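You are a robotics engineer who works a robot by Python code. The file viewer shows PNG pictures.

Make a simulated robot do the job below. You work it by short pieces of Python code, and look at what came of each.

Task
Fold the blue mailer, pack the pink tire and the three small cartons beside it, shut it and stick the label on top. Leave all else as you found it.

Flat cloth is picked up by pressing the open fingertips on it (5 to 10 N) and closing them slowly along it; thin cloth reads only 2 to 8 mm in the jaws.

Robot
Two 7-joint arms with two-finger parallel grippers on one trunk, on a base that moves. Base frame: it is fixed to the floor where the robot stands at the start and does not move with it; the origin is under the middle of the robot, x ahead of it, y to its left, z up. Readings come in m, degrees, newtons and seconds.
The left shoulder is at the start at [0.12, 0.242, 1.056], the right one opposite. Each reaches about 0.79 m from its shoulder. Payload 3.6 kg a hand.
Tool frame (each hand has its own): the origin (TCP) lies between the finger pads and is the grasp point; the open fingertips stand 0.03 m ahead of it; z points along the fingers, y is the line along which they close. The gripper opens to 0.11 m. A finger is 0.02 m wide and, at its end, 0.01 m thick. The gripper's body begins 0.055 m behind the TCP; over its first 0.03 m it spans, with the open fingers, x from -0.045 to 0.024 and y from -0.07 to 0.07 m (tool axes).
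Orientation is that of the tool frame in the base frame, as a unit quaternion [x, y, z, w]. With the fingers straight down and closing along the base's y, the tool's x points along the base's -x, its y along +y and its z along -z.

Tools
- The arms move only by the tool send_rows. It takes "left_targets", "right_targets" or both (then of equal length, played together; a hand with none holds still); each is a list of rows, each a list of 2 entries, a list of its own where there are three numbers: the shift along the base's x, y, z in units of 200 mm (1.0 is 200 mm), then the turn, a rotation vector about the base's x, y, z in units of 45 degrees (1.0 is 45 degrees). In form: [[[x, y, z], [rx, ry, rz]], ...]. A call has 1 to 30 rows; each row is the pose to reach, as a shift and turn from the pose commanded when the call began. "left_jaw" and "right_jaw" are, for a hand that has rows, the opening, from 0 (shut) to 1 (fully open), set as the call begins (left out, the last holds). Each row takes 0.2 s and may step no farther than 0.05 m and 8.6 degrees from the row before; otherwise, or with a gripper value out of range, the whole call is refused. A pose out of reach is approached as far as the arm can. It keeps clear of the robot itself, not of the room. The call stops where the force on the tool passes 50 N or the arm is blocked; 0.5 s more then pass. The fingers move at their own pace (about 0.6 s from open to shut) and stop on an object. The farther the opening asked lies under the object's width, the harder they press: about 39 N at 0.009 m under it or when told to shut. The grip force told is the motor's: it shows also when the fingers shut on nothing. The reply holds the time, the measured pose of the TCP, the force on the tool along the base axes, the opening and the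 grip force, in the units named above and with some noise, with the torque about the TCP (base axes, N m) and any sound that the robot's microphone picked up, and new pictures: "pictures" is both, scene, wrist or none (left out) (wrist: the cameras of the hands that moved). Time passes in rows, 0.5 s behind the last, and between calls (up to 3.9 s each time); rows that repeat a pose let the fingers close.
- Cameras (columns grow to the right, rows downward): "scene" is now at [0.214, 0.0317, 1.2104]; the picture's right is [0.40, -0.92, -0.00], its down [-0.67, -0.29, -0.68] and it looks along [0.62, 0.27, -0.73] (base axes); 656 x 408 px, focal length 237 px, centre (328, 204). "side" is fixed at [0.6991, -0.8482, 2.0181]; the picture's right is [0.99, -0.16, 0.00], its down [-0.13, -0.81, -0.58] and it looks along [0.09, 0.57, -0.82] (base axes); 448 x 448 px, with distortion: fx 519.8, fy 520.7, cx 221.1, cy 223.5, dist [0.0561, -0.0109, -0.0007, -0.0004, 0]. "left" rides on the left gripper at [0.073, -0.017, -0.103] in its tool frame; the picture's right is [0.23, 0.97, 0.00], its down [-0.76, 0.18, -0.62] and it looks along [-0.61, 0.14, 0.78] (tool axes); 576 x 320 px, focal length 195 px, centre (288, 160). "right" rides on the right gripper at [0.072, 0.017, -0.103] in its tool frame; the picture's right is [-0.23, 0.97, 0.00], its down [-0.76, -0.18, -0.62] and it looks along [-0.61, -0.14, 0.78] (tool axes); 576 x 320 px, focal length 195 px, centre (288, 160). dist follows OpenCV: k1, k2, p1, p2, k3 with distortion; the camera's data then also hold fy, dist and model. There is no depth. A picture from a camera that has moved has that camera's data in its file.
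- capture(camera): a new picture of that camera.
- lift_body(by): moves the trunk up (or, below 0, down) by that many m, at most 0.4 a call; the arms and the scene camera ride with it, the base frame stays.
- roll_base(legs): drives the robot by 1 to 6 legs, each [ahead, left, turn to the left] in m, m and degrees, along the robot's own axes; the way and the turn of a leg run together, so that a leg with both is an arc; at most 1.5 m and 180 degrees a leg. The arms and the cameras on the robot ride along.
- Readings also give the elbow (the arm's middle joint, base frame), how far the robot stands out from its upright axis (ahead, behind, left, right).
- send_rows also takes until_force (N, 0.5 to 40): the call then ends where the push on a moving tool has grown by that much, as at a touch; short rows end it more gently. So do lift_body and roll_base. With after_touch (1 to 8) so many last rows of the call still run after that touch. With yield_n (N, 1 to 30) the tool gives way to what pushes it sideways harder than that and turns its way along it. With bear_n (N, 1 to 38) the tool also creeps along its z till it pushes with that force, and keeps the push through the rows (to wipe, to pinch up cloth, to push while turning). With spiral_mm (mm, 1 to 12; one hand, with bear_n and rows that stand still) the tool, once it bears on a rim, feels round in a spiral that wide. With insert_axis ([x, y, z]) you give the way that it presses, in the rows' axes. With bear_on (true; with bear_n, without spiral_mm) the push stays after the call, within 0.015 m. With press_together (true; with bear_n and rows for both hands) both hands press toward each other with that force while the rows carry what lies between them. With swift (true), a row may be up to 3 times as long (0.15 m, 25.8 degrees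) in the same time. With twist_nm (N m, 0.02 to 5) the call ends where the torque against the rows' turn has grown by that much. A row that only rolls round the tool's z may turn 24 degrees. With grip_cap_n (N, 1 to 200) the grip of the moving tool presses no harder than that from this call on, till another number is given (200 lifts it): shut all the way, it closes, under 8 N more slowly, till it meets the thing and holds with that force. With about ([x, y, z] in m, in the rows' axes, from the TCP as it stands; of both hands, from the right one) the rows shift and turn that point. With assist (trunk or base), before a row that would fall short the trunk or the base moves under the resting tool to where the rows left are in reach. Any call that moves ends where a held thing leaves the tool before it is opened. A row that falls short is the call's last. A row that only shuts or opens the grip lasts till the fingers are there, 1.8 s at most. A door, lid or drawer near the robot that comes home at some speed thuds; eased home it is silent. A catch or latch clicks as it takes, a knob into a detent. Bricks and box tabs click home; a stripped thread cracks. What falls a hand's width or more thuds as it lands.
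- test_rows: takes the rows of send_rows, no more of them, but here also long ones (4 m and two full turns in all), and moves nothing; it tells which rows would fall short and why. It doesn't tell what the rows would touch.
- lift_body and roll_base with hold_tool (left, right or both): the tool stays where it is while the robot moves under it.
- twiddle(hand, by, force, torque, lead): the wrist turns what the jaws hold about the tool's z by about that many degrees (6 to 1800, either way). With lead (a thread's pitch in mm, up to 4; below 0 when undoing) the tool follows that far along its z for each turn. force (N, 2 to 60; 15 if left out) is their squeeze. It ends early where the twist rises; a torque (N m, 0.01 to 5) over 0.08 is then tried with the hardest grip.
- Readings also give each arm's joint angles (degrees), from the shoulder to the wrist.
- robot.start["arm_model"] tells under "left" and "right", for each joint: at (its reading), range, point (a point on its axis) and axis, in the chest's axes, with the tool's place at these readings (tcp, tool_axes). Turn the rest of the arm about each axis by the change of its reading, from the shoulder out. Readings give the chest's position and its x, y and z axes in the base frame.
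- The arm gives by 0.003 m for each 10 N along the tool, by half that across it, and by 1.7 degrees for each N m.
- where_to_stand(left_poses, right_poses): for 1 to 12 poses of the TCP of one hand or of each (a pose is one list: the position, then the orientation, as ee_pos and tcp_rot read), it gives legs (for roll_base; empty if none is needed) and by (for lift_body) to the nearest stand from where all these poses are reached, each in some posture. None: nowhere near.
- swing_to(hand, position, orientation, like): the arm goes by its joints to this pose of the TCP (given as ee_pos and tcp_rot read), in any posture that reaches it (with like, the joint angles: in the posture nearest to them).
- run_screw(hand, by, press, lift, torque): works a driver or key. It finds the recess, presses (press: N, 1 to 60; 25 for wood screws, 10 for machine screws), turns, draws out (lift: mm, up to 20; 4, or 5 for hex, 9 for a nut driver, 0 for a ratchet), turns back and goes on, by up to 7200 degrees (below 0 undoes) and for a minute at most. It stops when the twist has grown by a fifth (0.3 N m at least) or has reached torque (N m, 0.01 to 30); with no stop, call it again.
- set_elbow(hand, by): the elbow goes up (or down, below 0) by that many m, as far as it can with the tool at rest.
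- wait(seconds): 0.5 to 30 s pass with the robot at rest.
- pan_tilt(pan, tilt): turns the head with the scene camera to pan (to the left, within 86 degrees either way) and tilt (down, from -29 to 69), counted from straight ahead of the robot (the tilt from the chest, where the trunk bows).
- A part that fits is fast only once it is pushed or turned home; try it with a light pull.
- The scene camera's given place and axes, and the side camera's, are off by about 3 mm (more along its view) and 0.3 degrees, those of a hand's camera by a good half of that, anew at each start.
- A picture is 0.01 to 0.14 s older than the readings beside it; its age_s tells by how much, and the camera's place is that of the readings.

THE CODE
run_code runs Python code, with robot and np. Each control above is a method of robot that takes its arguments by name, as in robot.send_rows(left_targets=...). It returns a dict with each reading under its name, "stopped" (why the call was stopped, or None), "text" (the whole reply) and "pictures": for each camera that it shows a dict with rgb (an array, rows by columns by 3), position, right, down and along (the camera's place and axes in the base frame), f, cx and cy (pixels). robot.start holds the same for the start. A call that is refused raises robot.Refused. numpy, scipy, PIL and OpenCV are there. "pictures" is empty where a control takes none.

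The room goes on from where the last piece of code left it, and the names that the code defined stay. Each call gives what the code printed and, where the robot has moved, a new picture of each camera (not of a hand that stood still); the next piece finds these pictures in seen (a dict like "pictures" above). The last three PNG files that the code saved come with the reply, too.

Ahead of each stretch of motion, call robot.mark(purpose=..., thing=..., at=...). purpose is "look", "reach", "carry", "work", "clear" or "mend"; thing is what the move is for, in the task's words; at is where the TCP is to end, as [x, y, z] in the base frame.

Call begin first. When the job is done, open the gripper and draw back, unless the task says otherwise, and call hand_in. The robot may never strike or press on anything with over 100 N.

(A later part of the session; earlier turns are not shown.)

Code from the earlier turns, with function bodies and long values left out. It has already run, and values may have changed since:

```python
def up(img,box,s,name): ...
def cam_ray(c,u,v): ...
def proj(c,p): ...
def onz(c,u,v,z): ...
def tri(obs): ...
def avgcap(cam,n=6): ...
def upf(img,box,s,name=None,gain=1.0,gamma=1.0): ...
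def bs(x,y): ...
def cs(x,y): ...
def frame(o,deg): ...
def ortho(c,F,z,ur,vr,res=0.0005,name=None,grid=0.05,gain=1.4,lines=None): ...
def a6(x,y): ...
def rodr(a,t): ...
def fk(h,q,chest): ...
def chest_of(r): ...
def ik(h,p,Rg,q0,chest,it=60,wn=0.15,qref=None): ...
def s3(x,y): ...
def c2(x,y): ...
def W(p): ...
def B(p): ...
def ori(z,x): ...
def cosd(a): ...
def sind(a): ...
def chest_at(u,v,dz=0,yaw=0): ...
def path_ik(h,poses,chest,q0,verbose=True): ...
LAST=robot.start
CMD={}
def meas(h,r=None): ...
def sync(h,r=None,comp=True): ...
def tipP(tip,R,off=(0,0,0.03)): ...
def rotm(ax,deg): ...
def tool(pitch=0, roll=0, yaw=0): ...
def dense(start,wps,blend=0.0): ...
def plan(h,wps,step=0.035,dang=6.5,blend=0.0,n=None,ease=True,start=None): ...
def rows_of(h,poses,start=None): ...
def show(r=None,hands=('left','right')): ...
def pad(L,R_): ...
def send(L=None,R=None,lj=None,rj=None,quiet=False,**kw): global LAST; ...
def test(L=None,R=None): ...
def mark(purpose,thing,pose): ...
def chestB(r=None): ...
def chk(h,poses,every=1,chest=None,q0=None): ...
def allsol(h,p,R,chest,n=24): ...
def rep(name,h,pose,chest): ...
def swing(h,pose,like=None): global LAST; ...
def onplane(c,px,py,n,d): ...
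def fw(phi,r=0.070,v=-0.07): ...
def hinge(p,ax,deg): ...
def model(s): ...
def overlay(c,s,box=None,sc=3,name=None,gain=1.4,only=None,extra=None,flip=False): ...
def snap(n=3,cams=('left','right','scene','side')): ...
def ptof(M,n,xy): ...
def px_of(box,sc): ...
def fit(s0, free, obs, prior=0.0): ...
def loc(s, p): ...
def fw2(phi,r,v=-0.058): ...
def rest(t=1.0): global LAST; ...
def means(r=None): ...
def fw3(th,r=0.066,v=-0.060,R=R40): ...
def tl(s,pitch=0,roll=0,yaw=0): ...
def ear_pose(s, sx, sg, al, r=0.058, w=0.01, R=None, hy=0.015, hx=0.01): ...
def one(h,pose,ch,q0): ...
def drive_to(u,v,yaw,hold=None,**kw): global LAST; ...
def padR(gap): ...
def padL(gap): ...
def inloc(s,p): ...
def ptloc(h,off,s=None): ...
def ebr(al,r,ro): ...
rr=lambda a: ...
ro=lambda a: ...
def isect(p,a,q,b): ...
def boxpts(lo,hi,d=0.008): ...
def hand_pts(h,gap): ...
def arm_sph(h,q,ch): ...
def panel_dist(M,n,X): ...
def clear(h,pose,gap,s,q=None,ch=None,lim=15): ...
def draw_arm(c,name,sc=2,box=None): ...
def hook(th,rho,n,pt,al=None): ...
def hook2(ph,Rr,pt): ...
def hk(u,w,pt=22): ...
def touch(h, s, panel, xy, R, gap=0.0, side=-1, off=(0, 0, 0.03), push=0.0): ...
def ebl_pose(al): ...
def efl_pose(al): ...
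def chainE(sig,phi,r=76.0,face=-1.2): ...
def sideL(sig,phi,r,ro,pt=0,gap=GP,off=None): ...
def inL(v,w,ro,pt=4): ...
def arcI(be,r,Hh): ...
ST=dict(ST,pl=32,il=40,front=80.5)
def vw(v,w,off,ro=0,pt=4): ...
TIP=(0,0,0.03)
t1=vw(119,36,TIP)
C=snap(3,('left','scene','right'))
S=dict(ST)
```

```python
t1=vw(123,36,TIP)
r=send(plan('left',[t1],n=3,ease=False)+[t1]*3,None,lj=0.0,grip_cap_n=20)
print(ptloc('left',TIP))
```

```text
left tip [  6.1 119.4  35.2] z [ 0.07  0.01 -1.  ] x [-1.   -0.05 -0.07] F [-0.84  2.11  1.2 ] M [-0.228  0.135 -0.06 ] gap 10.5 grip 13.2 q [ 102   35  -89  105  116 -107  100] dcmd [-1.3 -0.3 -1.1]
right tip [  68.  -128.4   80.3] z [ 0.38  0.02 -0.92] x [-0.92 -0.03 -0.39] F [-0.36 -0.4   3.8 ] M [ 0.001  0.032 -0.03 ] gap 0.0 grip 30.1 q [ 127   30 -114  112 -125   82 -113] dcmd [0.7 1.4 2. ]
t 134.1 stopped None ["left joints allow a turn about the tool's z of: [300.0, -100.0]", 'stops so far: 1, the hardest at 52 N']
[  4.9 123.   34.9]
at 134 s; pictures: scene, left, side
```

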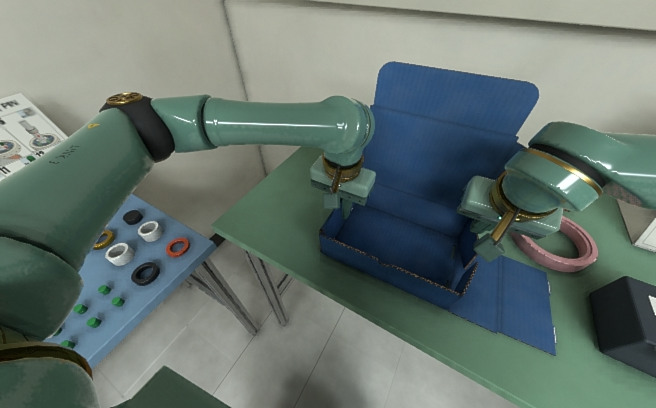

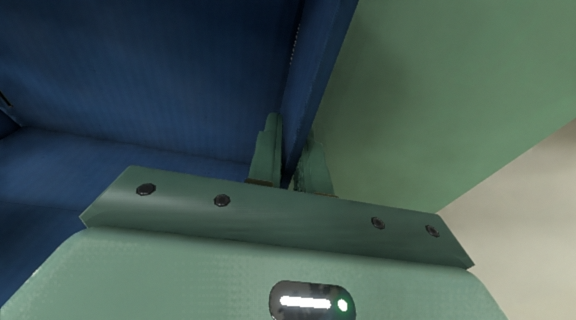

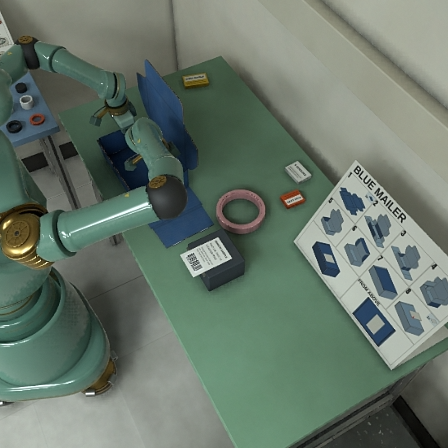

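```python
print(r['text'])
C=snap(4,('left','scene','right'))
S=dict(ST); S.update(sl=90,pl=85,il=93,back=88,front=87)
overlay(C['left'],None,(220,0,380,200),5,'a.png',gain=2.2)
overlay(C['left'],S,(220,0,380,200),5,'b.png',only=['sl','pl','il','slotl0','slotl1','base'],gain=2.2)
overlay(C['scene'],None,(300,170,400,280),9,'c.png',gain=2.2)
```

```text
time: 134.1
left_ee_pos: [0.5859, 0.3579, 0.8451]
left_tcp_rot: [-0.196, 0.98, 0.011, 0.036]
left_ft_force: [-1.5, 1.7, 1.2]
left_mean force: [-0.65, 0.76, 1.2]
left_moment: [-0.26, 0.05, -0.06]
left_finger_gap: 0.0105
left_gripper_force: 13.2
left_joint angles: [101.7, 35.1, -88.7, 105.0, 116.2, -107.3, 99.9]
left_elbow: [0.3454, 0.5274, 1.0351]
right_ee_pos: [0.7193, 0.1421, 0.888]
right_tcp_rot: [-0.187, 0.963, 0.042, 0.192]
right_ft_force: [-0.2, -0.5, 3.8]
right_mean force: [-0.36, -0.14, 4.92]
right_moment: [-0.01, 0.03, -0.03]
right_finger_gap: 0.0
right_gripper_force: 30.1
right_joint angles: [127.4, 29.5, -114.1, 112.5, -124.9, 81.7, -113.4]
right_elbow: [0.6893, -0.1622, 1.1489]
left joints allow a turn about the tool's z of: [300.0, -100.0]
trunk travel left (down, up): [-0.177, 0.586]
robot x, y, heading: [0.1741, -0.0031, 26.9]
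stands out: [0.574, 0.298, 0.459, 0.442]
chest position: [0.2637, 0.0406, 1.0634]
chest axes: [[0.8578, 0.4314, -0.2794], [-0.4494, 0.8934, -0.0004], [0.2494, 0.1258, 0.9602]]
head pan, tilt: [23.3, 47.3]
stops so far: 1, the hardest at 52 N
at 135 s; pictures: a.png, b.png, c.png
```

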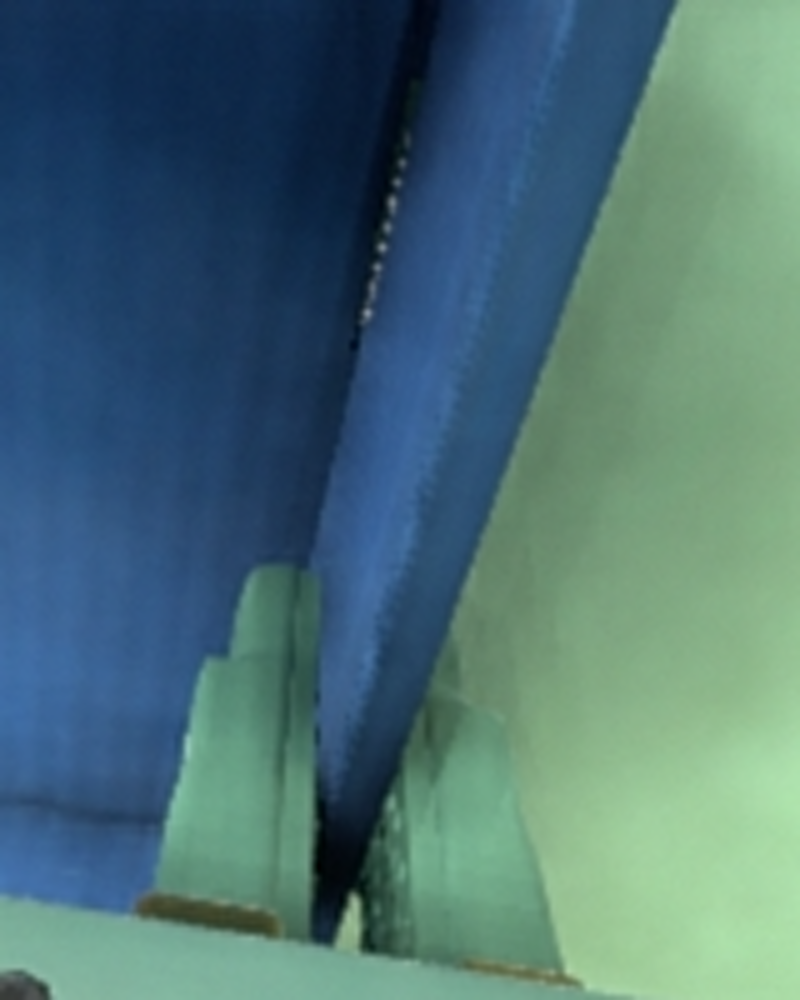

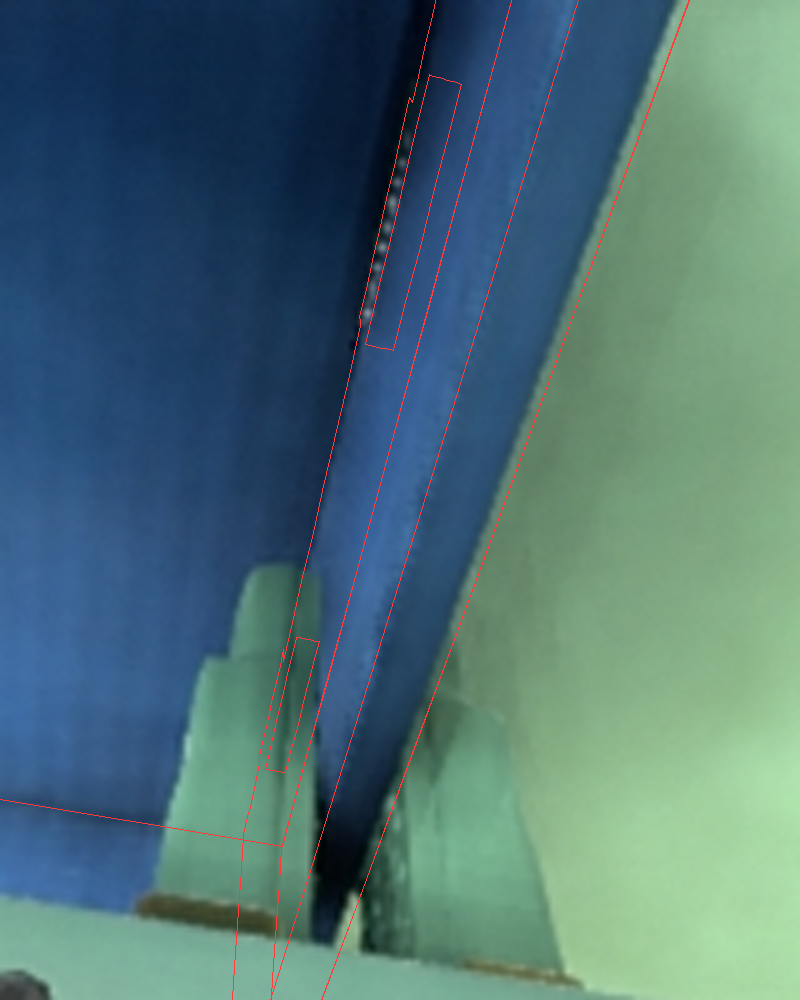

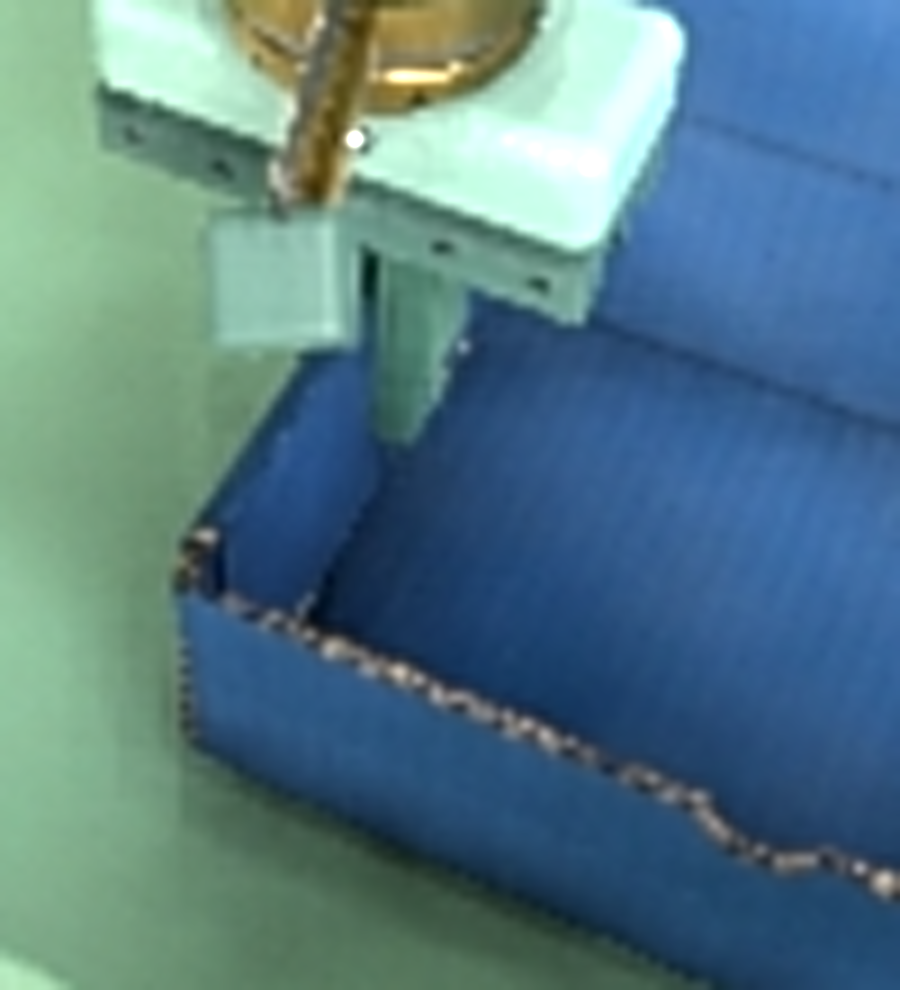

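```python
mark('work','press the left inner wall down into its slots',vw(123,30,TIP))
c0=CMD['left']
r=send([c0]*8,None,bear_n=30)
print(ptloc('left',TIP)); means()
```

```text
left tip [  8.  119.2  33.6] z [ 0.08  0.01 -1.  ] x [-1.   -0.05 -0.09] F [-5.21  4.74 28.6 ] M [-0.287  0.029 -0.04 ] gap 8.5 grip 26.4 q [ 101   35  -89  105  115 -107  100] dcmd [-1.1  0.7  8.6]
right tip [  66.4 -129.2   79.7] z [ 0.39  0.03 -0.92] x [-0.92 -0.03 -0.39] F [1.72 0.66 2.  ] M [ 0.03  -0.064  0.02 ] gap 0.0 grip 30.3 q [ 127   30 -114  112 -125   82 -113] dcmd [-1.1  0.6  1.3]
t 136.7 stopped None ["left joints allow a turn about the tool's z of: [290.0, -80.0]", 'stops so far: 1, the hardest at 52 N']
[  6.8 122.7  33.3]
{'left_mean force': array([-4.74,  4.04, 23.45]), 'right_mean force': array([1.82, 0.46, 2.58])}
at 137 s; pictures: scene, side
```

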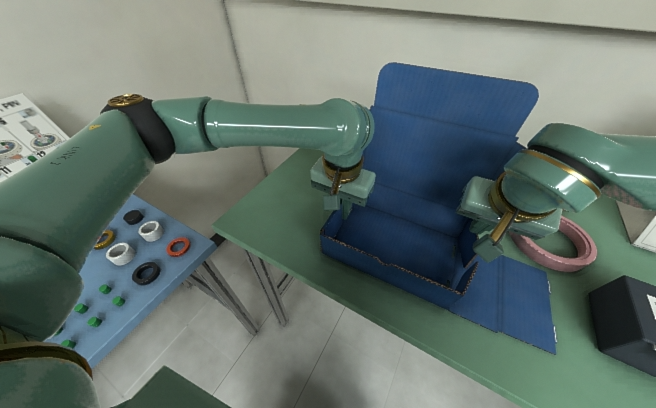

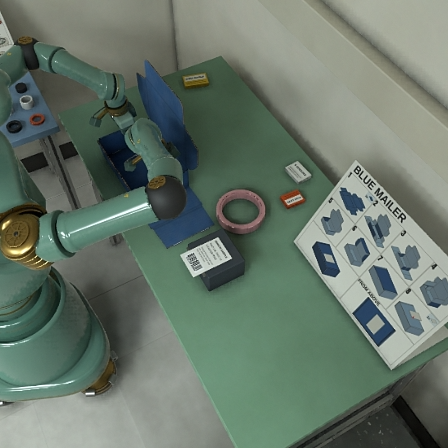

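```python
print(r['text'])
C=snap(4,('left','scene','right'))
overlay(C['left'],None,(220,0,380,200),5,'a.png',gain=2.2)
overlay(C['right'],None,(456,0,576,90),8,'b.png',gain=2.2)
overlay(C['scene'],None,(300,170,400,280),9,'c.png',gain=2.2)
```

```text
time: 136.7
left_ee_pos: [0.5875, 0.3582, 0.8435]
left_tcp_rot: [-0.195, 0.98, 0.012, 0.041]
left_ft_force: [-6.5, 2.7, 28.6]
left_mean force: [-5.83, 2.2, 23.45]
left_moment: [-0.28, -0.07, -0.04]
left_finger_gap: 0.0085
left_gripper_force: 26.4
left_joint angles: [101.3, 35.1, -88.7, 105.0, 115.1, -106.8, 99.7]
left_elbow: [0.3445, 0.5256, 1.0355]
right_ee_pos: [0.7179, 0.1407, 0.8873]
right_tcp_rot: [-0.187, 0.962, 0.043, 0.194]
right_ft_force: [1.4, 1.2, 2.0]
right_mean force: [1.56, 1.05, 2.58]
right_moment: [0.05, -0.05, 0.02]
right_finger_gap: 0.0
right_gripper_force: 30.3
right_joint angles: [127.1, 29.5, -114.2, 112.4, -125.1, 81.5, -113.3]
right_elbow: [0.688, -0.162, 1.1521]
left joints allow a turn about the tool's z of: [290.0, -80.0]
trunk travel left (down, up): [-0.177, 0.586]
robot x, y, heading: [0.1741, -0.0031, 26.9]
stands out: [0.573, 0.298, 0.458, 0.442]
chest position: [0.2619, 0.0408, 1.0636]
chest axes: [[0.8584, 0.4315, -0.2774], [-0.4492, 0.8934, -0.0002], [0.2477, 0.1248, 0.9608]]
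head pan, tilt: [23.3, 47.3]
stops so far: 1, the hardest at 52 N
at 137 s; pictures: a.png, b.png, c.png
```

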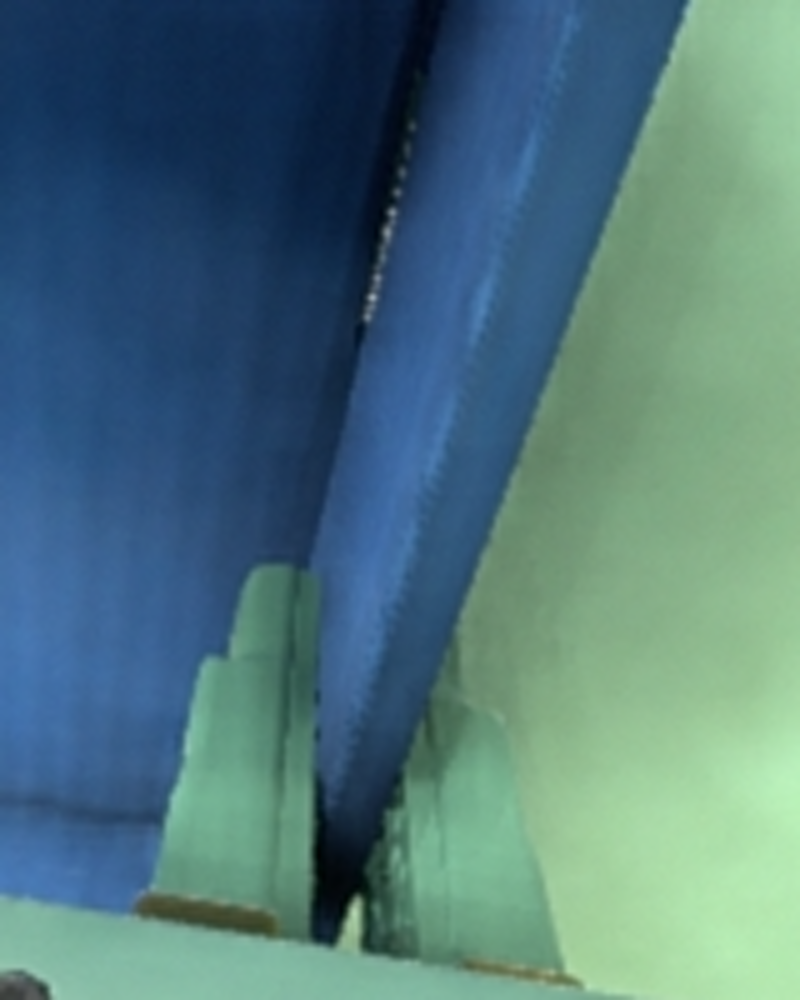

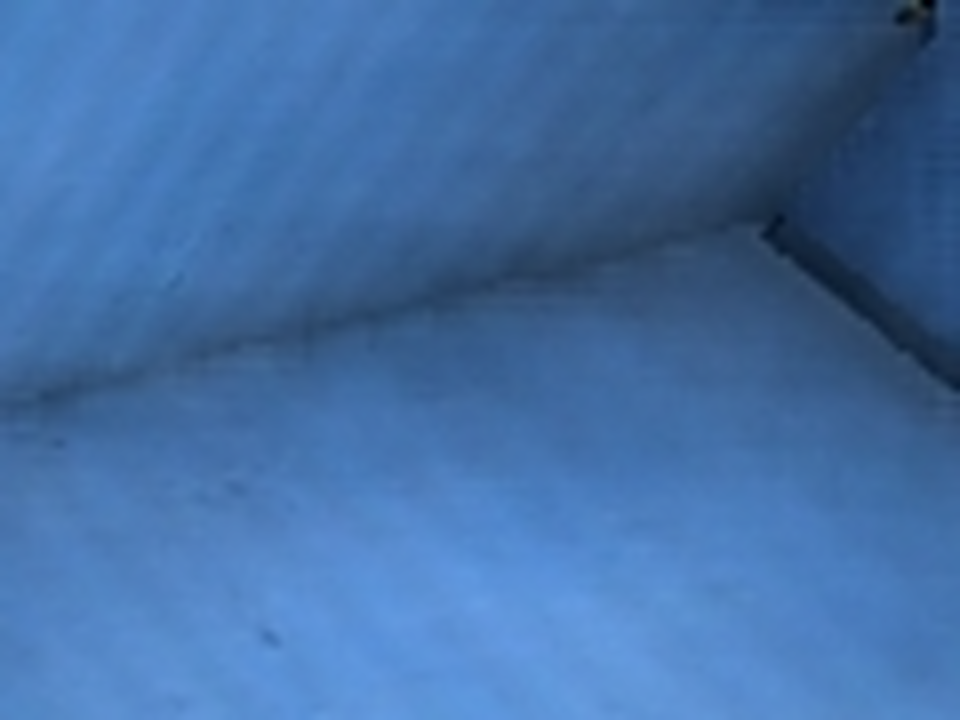

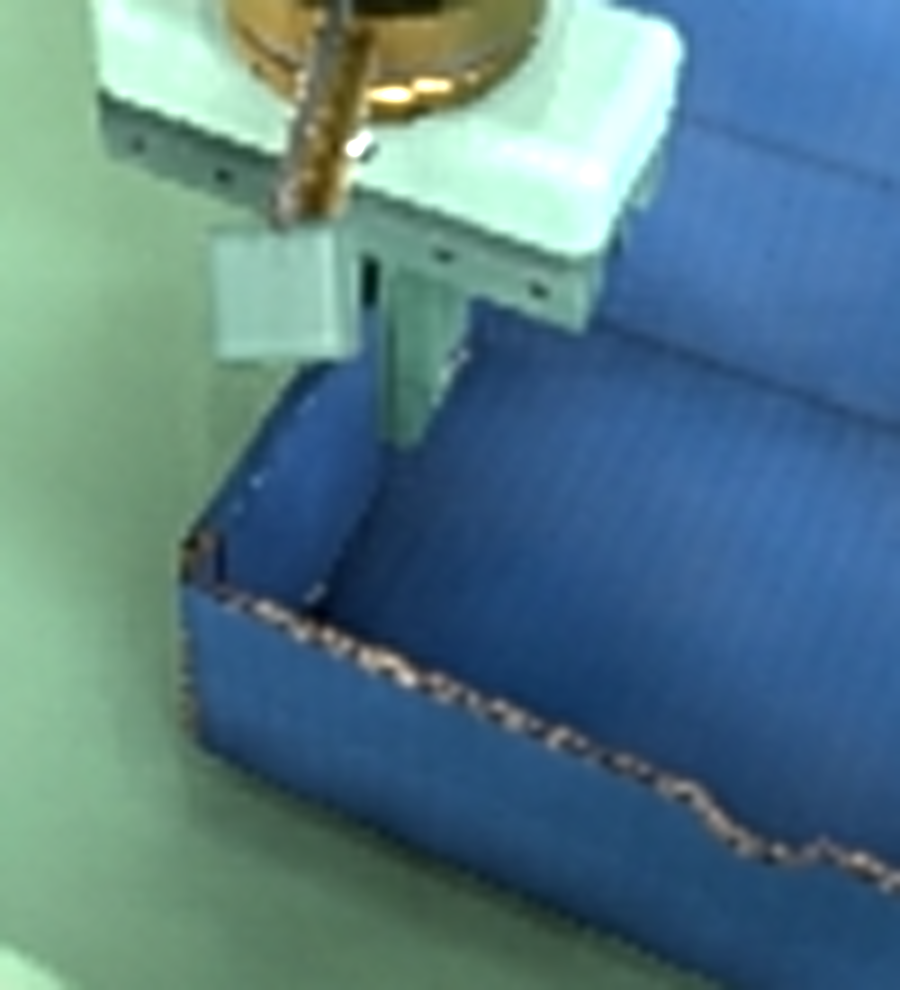

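```python
c=robot.capture(camera='left'); print([k for k in c.keys()]); print(c['text'][:600])
S=dict(ST); S.update(sl=90,pl=60,il=120,back=88,front=87)
for pt,u,w in ((20,14,17),(20,14,10),(24,20,15),(24,20,22)):
    pose=tipP(loc(ST,[u/1000,0.1225,w/1000]),tl(ST,pt,0),TIP)
    e=inloc(ST,pose[0]+pose[1]@np.array([0.024,0,-0.055]))*1000
    print(pt,u,w,np.round(e,1),one('left',pose,chestB(),LAST['left_joint angles']),clear('left',pose,0.011,S))
# where is the palm's edge in the hand camera?
cl=C['left']; p,R=meas('left')
for x,z in ((0.024,-0.055),(0.020,-0.055),(0.024,-0.060),(0.016,-0.055)):
    print(x,z,np.round(proj(cl,W(np.array([p+R@np.array([x,y,z]) for y in (-0.058,0,0.058)]))),1).tolist())
overlay(cl,None,None,2,'a.png',extra=[[p+R@np.array([0.024,y,-0.055]) for y in (-0.058,0.058)]])
```

```text
['stopped', 'text', 'taken', 'pictures']
taken
20 14 17 [-37.6 122.5  88.7] j4:27 {'body-efl': 10, 'fing-efl': -1, 'fing-ebl': 0, 'body-sl': 7, 'fing-sl': 0, 'body-pl': 3, 'fing-pl': 1, 'body-il': 3, 'fing-il': 1}
20 14 10 [-37.6 122.5  81.7] j4:28 {'fing-base': 4, 'body-efl': 4, 'fing-efl': -1, 'fing-ebl': 0, 'body-sl': 0, 'fing-sl': 0, 'body-pl': 0, 'fing-pl': 1, 'body-il': 0, 'fing-il': 1}
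24 20 15 [-36.5 122.5  82.9] j4:26 {'body-efl': 5, 'fing-efl': -1, 'fing-ebl': 0, 'body-sl': 1, 'fing-sl': 0, 'body-pl': 0, 'fing-pl': 1, 'body-il': 0, 'fing-il': 1}
24 20 22 [-36.5 122.5  89.9] j4:26 {'body-efl': 12, 'fing-efl': 0, 'fing-ebl': 0, 'body-sl': 8, 'fing-sl': 0, 'body-pl': 5, 'fing-pl': 1, 'body-il': 5, 'fing-il': 1}
0.024 -0.055 [[99.3, 99.1], [309.3, 324.3], [360.2, 263.0]]
0.02 -0.055 [[99.1, 103.0], [301.6, 327.2], [355.4, 265.6]]
0.024 -0.06 [[94.8, 101.5], [311.3, 347.3], [362.9, 272.0]]
0.016 -0.055 [[98.9, 106.9], [294.4, 329.9], [350.7, 268.0]]
at 137 s; pictures: a.png
```

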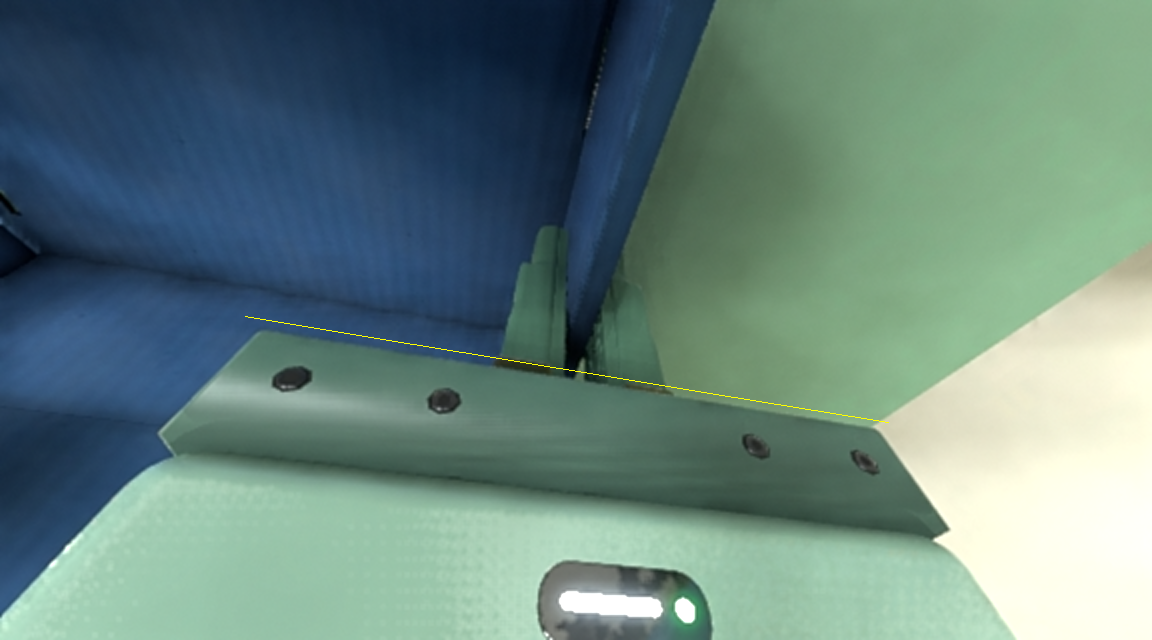

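```python
def wallL(u,w,pt=24,v=122.5): return tipP(loc(ST,[u/1000,v/1000,w/1000]),tl(ST,pt,0),TIP)
t1=wallL(16,22)
mark('work','press the left inner wall down into its slots',wallL(16,12))
L=plan('left',[t1],step=0.01,dang=4)
print(len(L))
r=send(L,None,lj=0.0135)
print(ptloc('left',TIP),ptloc('left',(0.024,0,-0.055)))
```

```text
6
left tip [ 15.5 119.9  18.3] z [ 0.4   0.02 -0.92] x [-0.92 -0.05 -0.4 ] F [-1.57 -0.82  0.4 ] M [-0.106  0.059  0.   ] gap 13.9 grip 1.5 q [  96   40  -89  119   88 -100  107] dcmd [-1.4  0.4 -3.8]
right tip [  68.2 -130.    78.4] z [ 0.39  0.02 -0.92] x [-0.92 -0.03 -0.39] F [-0.1  1.2  4.1] M [-0.003 -0.009  0.02 ] gap 0.0 grip 30.4 q [ 127   30 -114  112 -125   82 -113] dcmd [ 0.8 -0.2  0.1]
t 139.1 stopped None ["left joints allow a turn about the tool's z of: [280.0, -60.0]", 'stops so far: 1, the hardest at 52 N']
[ 14.3 123.   18. ] [-41.4 123.   86.6]
at 139 s; pictures: scene, left, side
```

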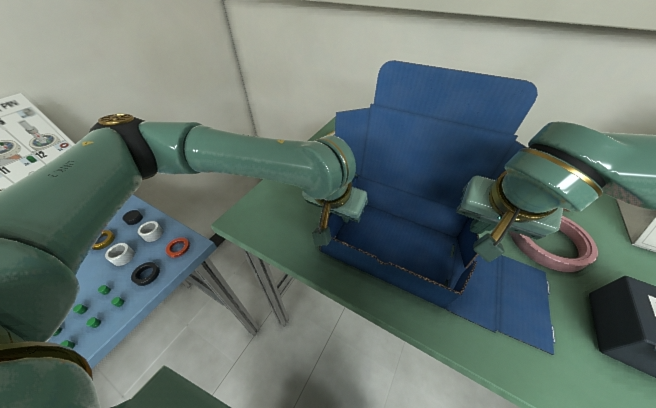

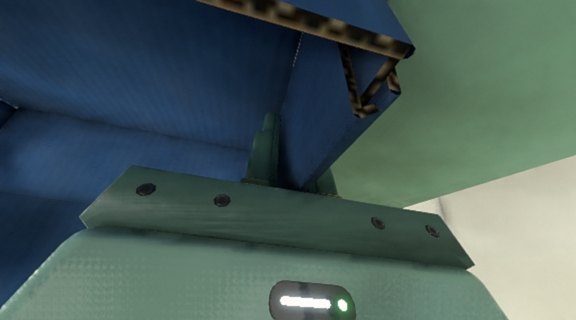

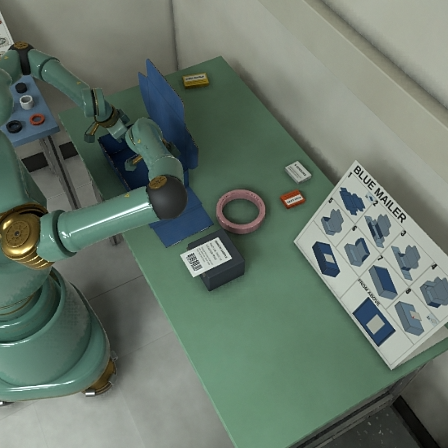

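```python
C=snap(4,('left',))
overlay(C['left'],None,(250,0,450,200),5,'a.png',gain=2.0)
S=dict(ST); S.update(sl=90,pl=55,il=123,back=88,front=84)
overlay(C['left'],S,(250,0,450,200),5,'b.png',gain=2.0,only=['sl','pl','il','front','efl','slotl0'])
```

```text
at 139 s; pictures: a.png, b.png
```

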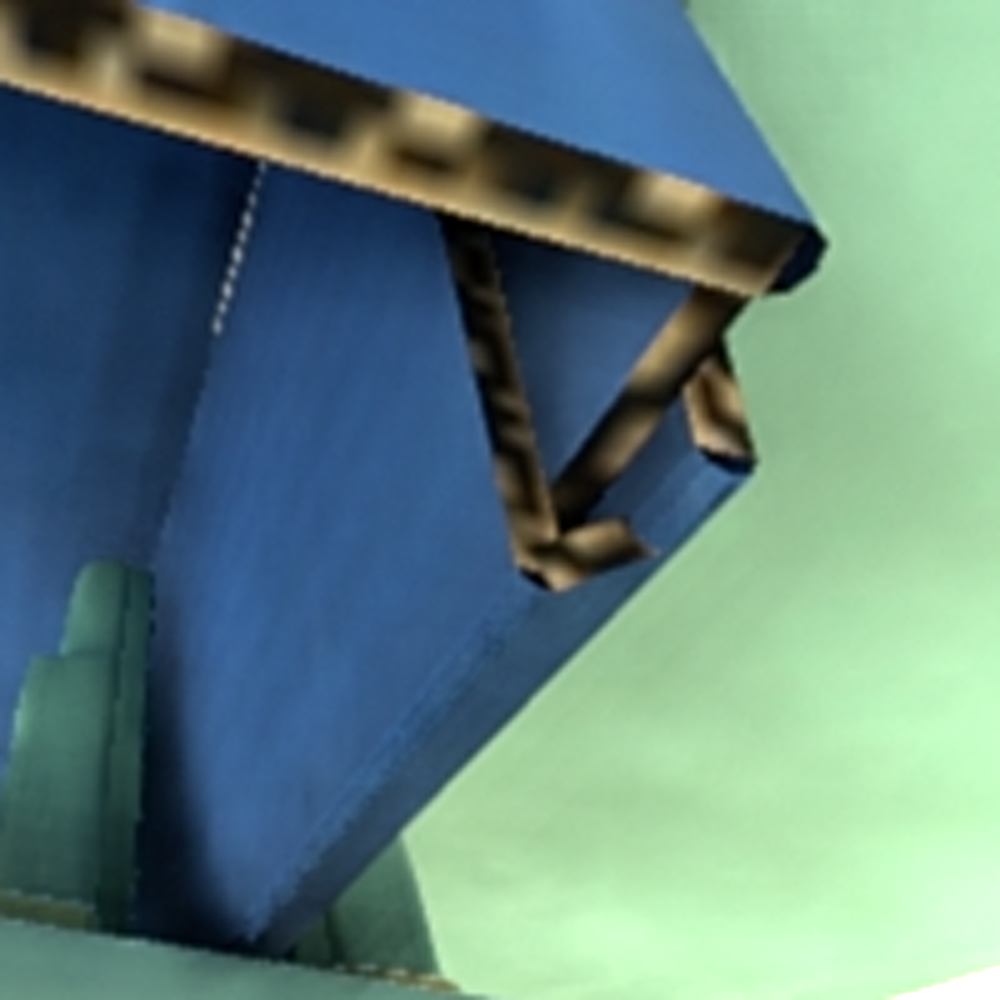

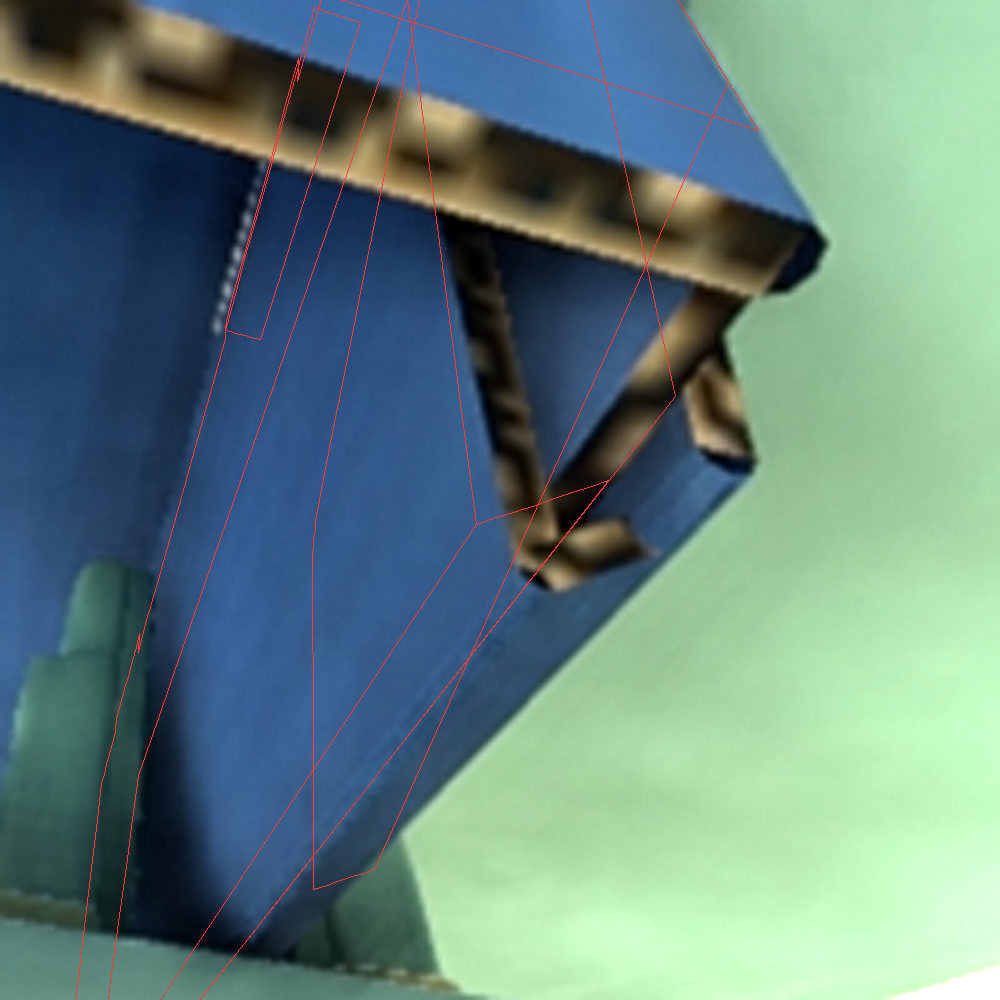

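```python
c0=CMD['left']
t1=(c0[0]+np.array([0,0,-0.018]),c0[1])
L=[c0]+plan('left',[t1],n=9,ease=False)
r=send(L,None,lj=0.008,until_force=32)
print(ptloc('left',TIP),ptloc('left',(0.024,0,-0.055)))
```

```text
left tip [ 16.7 120.   15.8] z [ 0.4   0.02 -0.92] x [-0.92 -0.05 -0.4 ] F [ 0.15 -0.16  0.3 ] M [ 0.011 -0.089  0.   ] gap 9.0 grip 5.9 q [  95   40  -89  119   88 -100  107] dcmd [0. 0. 0.]
right tip [  68.5 -130.    78.4] z [ 0.38  0.02 -0.92] x [-0.92 -0.03 -0.38] F [-0.32 -0.31  3.4 ] M [-0.056  0.02  -0.03 ] gap 0.0 grip 30.0 q [ 127   29 -114  112 -125   82 -114] dcmd [ 1.2 -0.1  0.1]
t 141.8 stopped stopped in row 10 (left hand): the force on the tool changed by as much as was asked; the commanded pose now lies on the row's line, as far along as the tool got ["left joints allow a turn about the tool's z of: [280.0, -60.0]", 'stops so far: 1, the hardest at 52 N', "stopped in row 10 (left hand): the force on the tool changed by as much as was asked; the commanded pose now lies on the row's line, as far along as the tool got"]
[ 15.5 123.1  15.5] [-40.5 122.8  83.8]
at 142 s; pictures: scene, left, side
```

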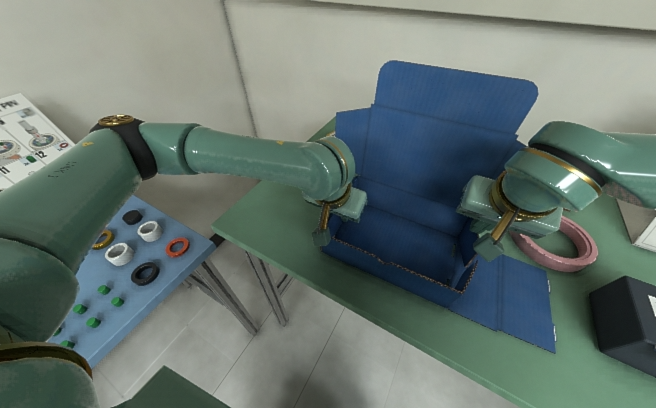

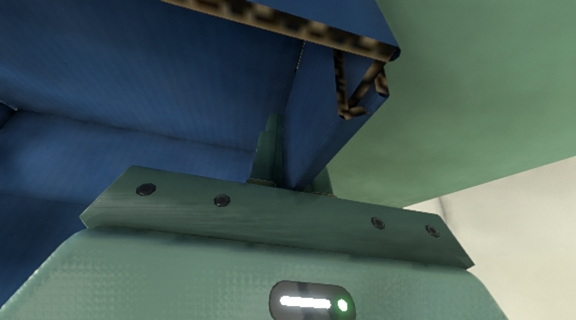

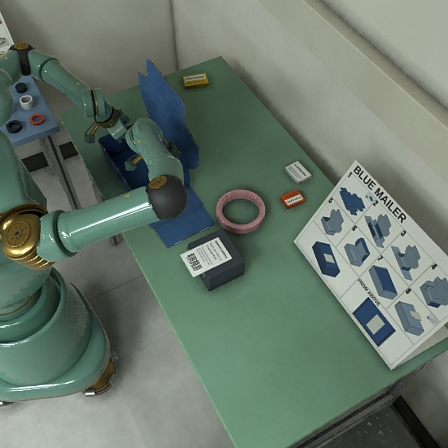

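```python
C=snap(4,('left','scene','right'))
overlay(C['left'],None,(250,0,450,200),5,'a.png',gain=2.0)
overlay(C['right'],None,(456,0,576,90),8,'b.png',gain=2.2)
overlay(C['scene'],None,(300,170,400,280),9,'c.png',gain=2.2)
```

```text
at 142 s; pictures: a.png, b.png, c.png
```

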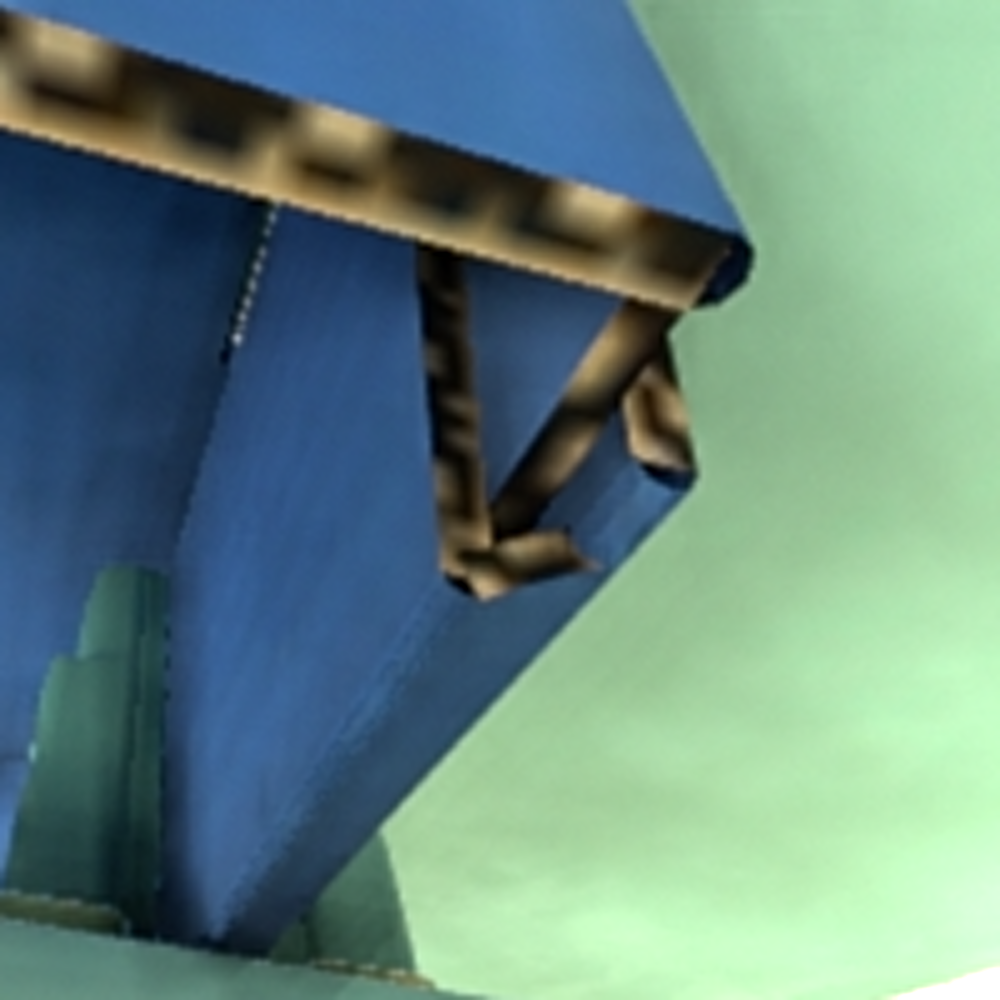

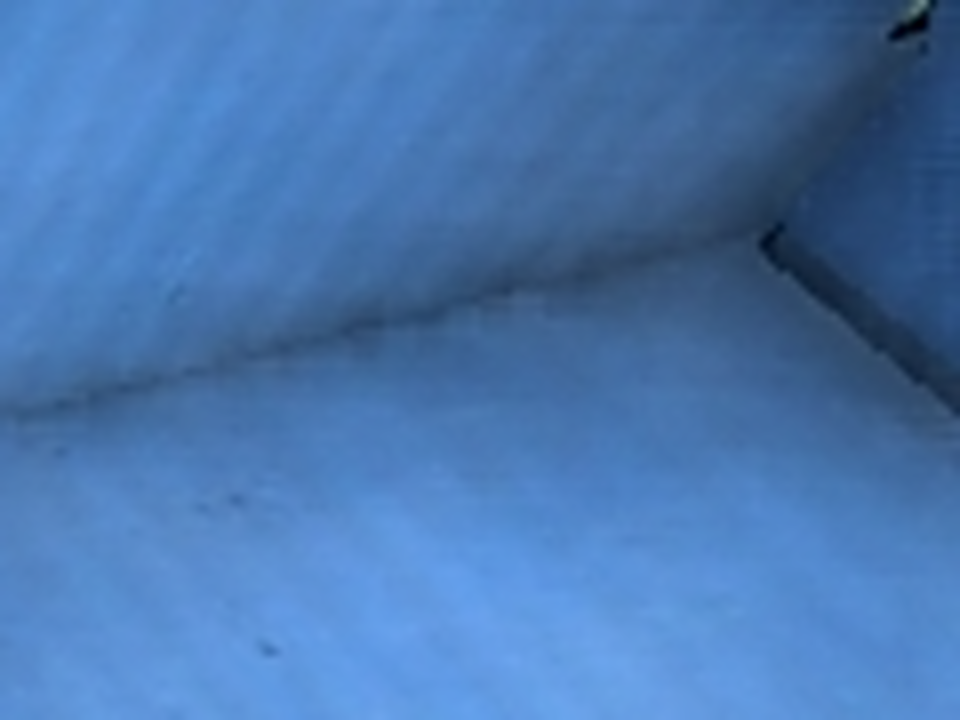

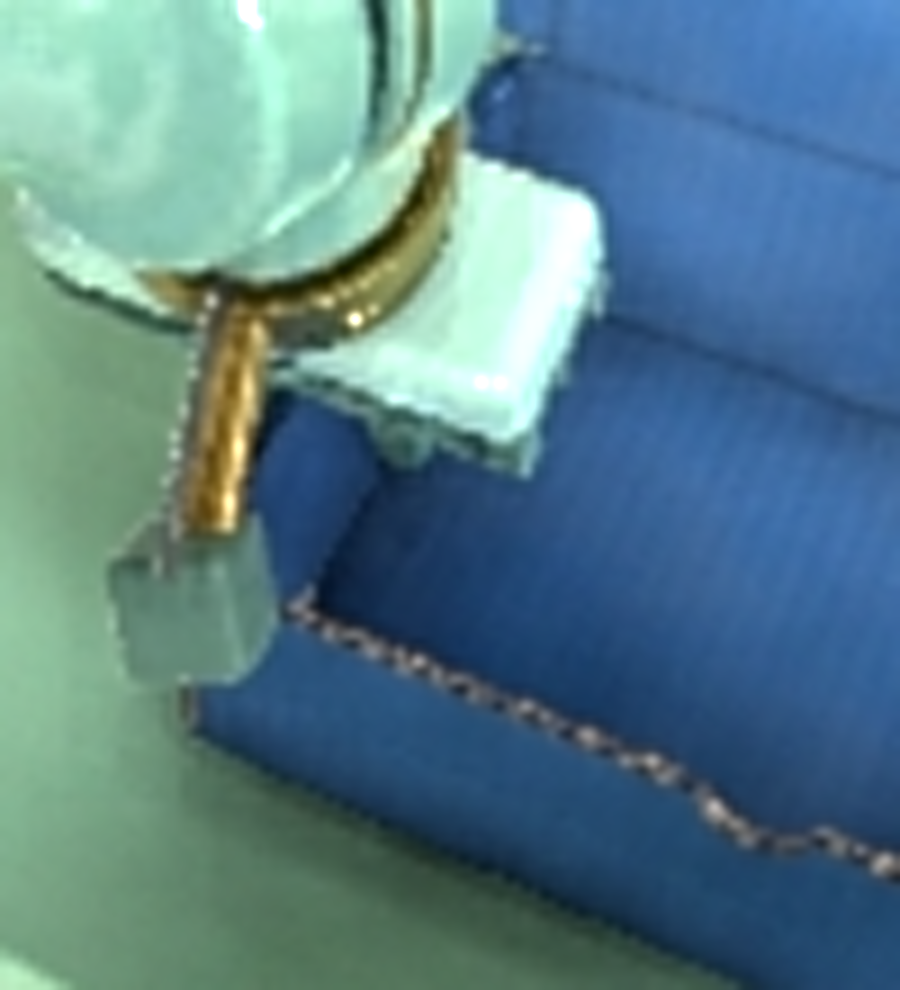

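```python
c0=CMD['left']
try:
    r=send([c0]*12,None,bear_n=34,insert_axis=[0,0,-1])
    print(ptloc('left',TIP),ptloc('left',(0.024,0,-0.055))); means()
except robot.Refused as e: print('refused',e)
```

```text
left tip [ 13.8 120.2   8.4] z [ 0.38  0.03 -0.93] x [-0.93 -0.05 -0.38] F [-1.86  4.6  34.9 ] M [-0.135  1.164  0.13 ] gap 9.4 grip 7.5 q [  95   40  -89  118   88 -100  107] dcmd [-2.1  0.6  9.8]
right tip [  67.7 -130.3   78.9] z [ 0.39  0.03 -0.92] x [-0.92 -0.03 -0.39] F [ 0.95 -0.02  1.1 ] M [-0.017 -0.047 -0.01 ] gap 0.0 grip 30.2 q [ 127   30 -114  112 -125   82 -113] dcmd [ 0.2 -0.5  0.5]
t 144.4 stopped None ["left joints allow a turn about the tool's z of: [280.0, -60.0]", 'heard: click, click', 'stops so far: 1, the hardest at 52 N']
[ 12.6 123.4   8.1] [-41.6 122.4  77.8]
{'left_mean force': array([-0.8 ,  2.65, 27.86]), 'right_mean force': array([1.08, 0.26, 1.85])}
at 144 s; pictures: scene, left, side
```

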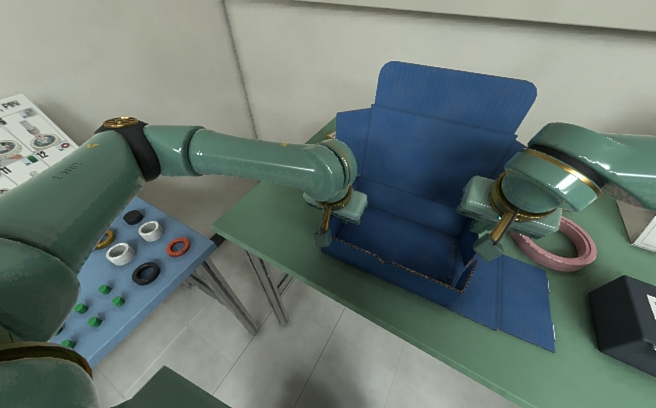

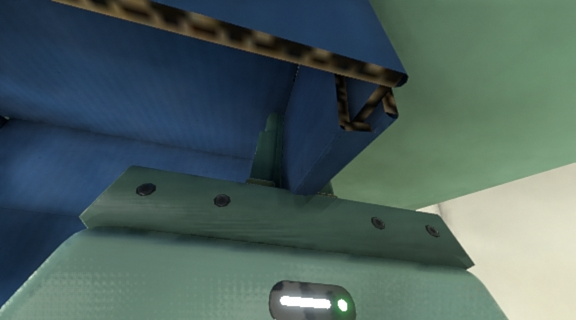

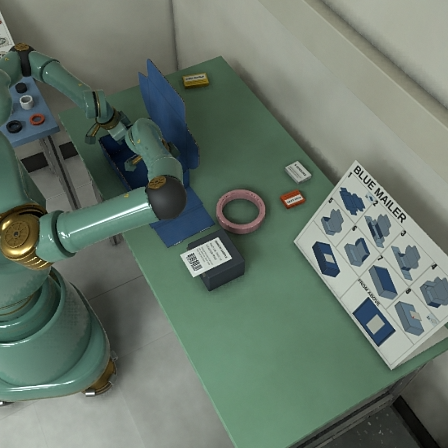

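```python
C=snap(4)
ST.update(sl=90,pl=85,il=95,back=89,front=88,efl=90,ebl=90)
overlay(C['scene'],ST,(300,50,600,370),3,'a.png')
overlay(C['right'],ST,None,2,'b.png',gain=1.3)
overlay(C['left'],ST,None,2,'c.png',gain=1.8)
```

```text
at 144 s; pictures: a.png, b.png, c.png
```

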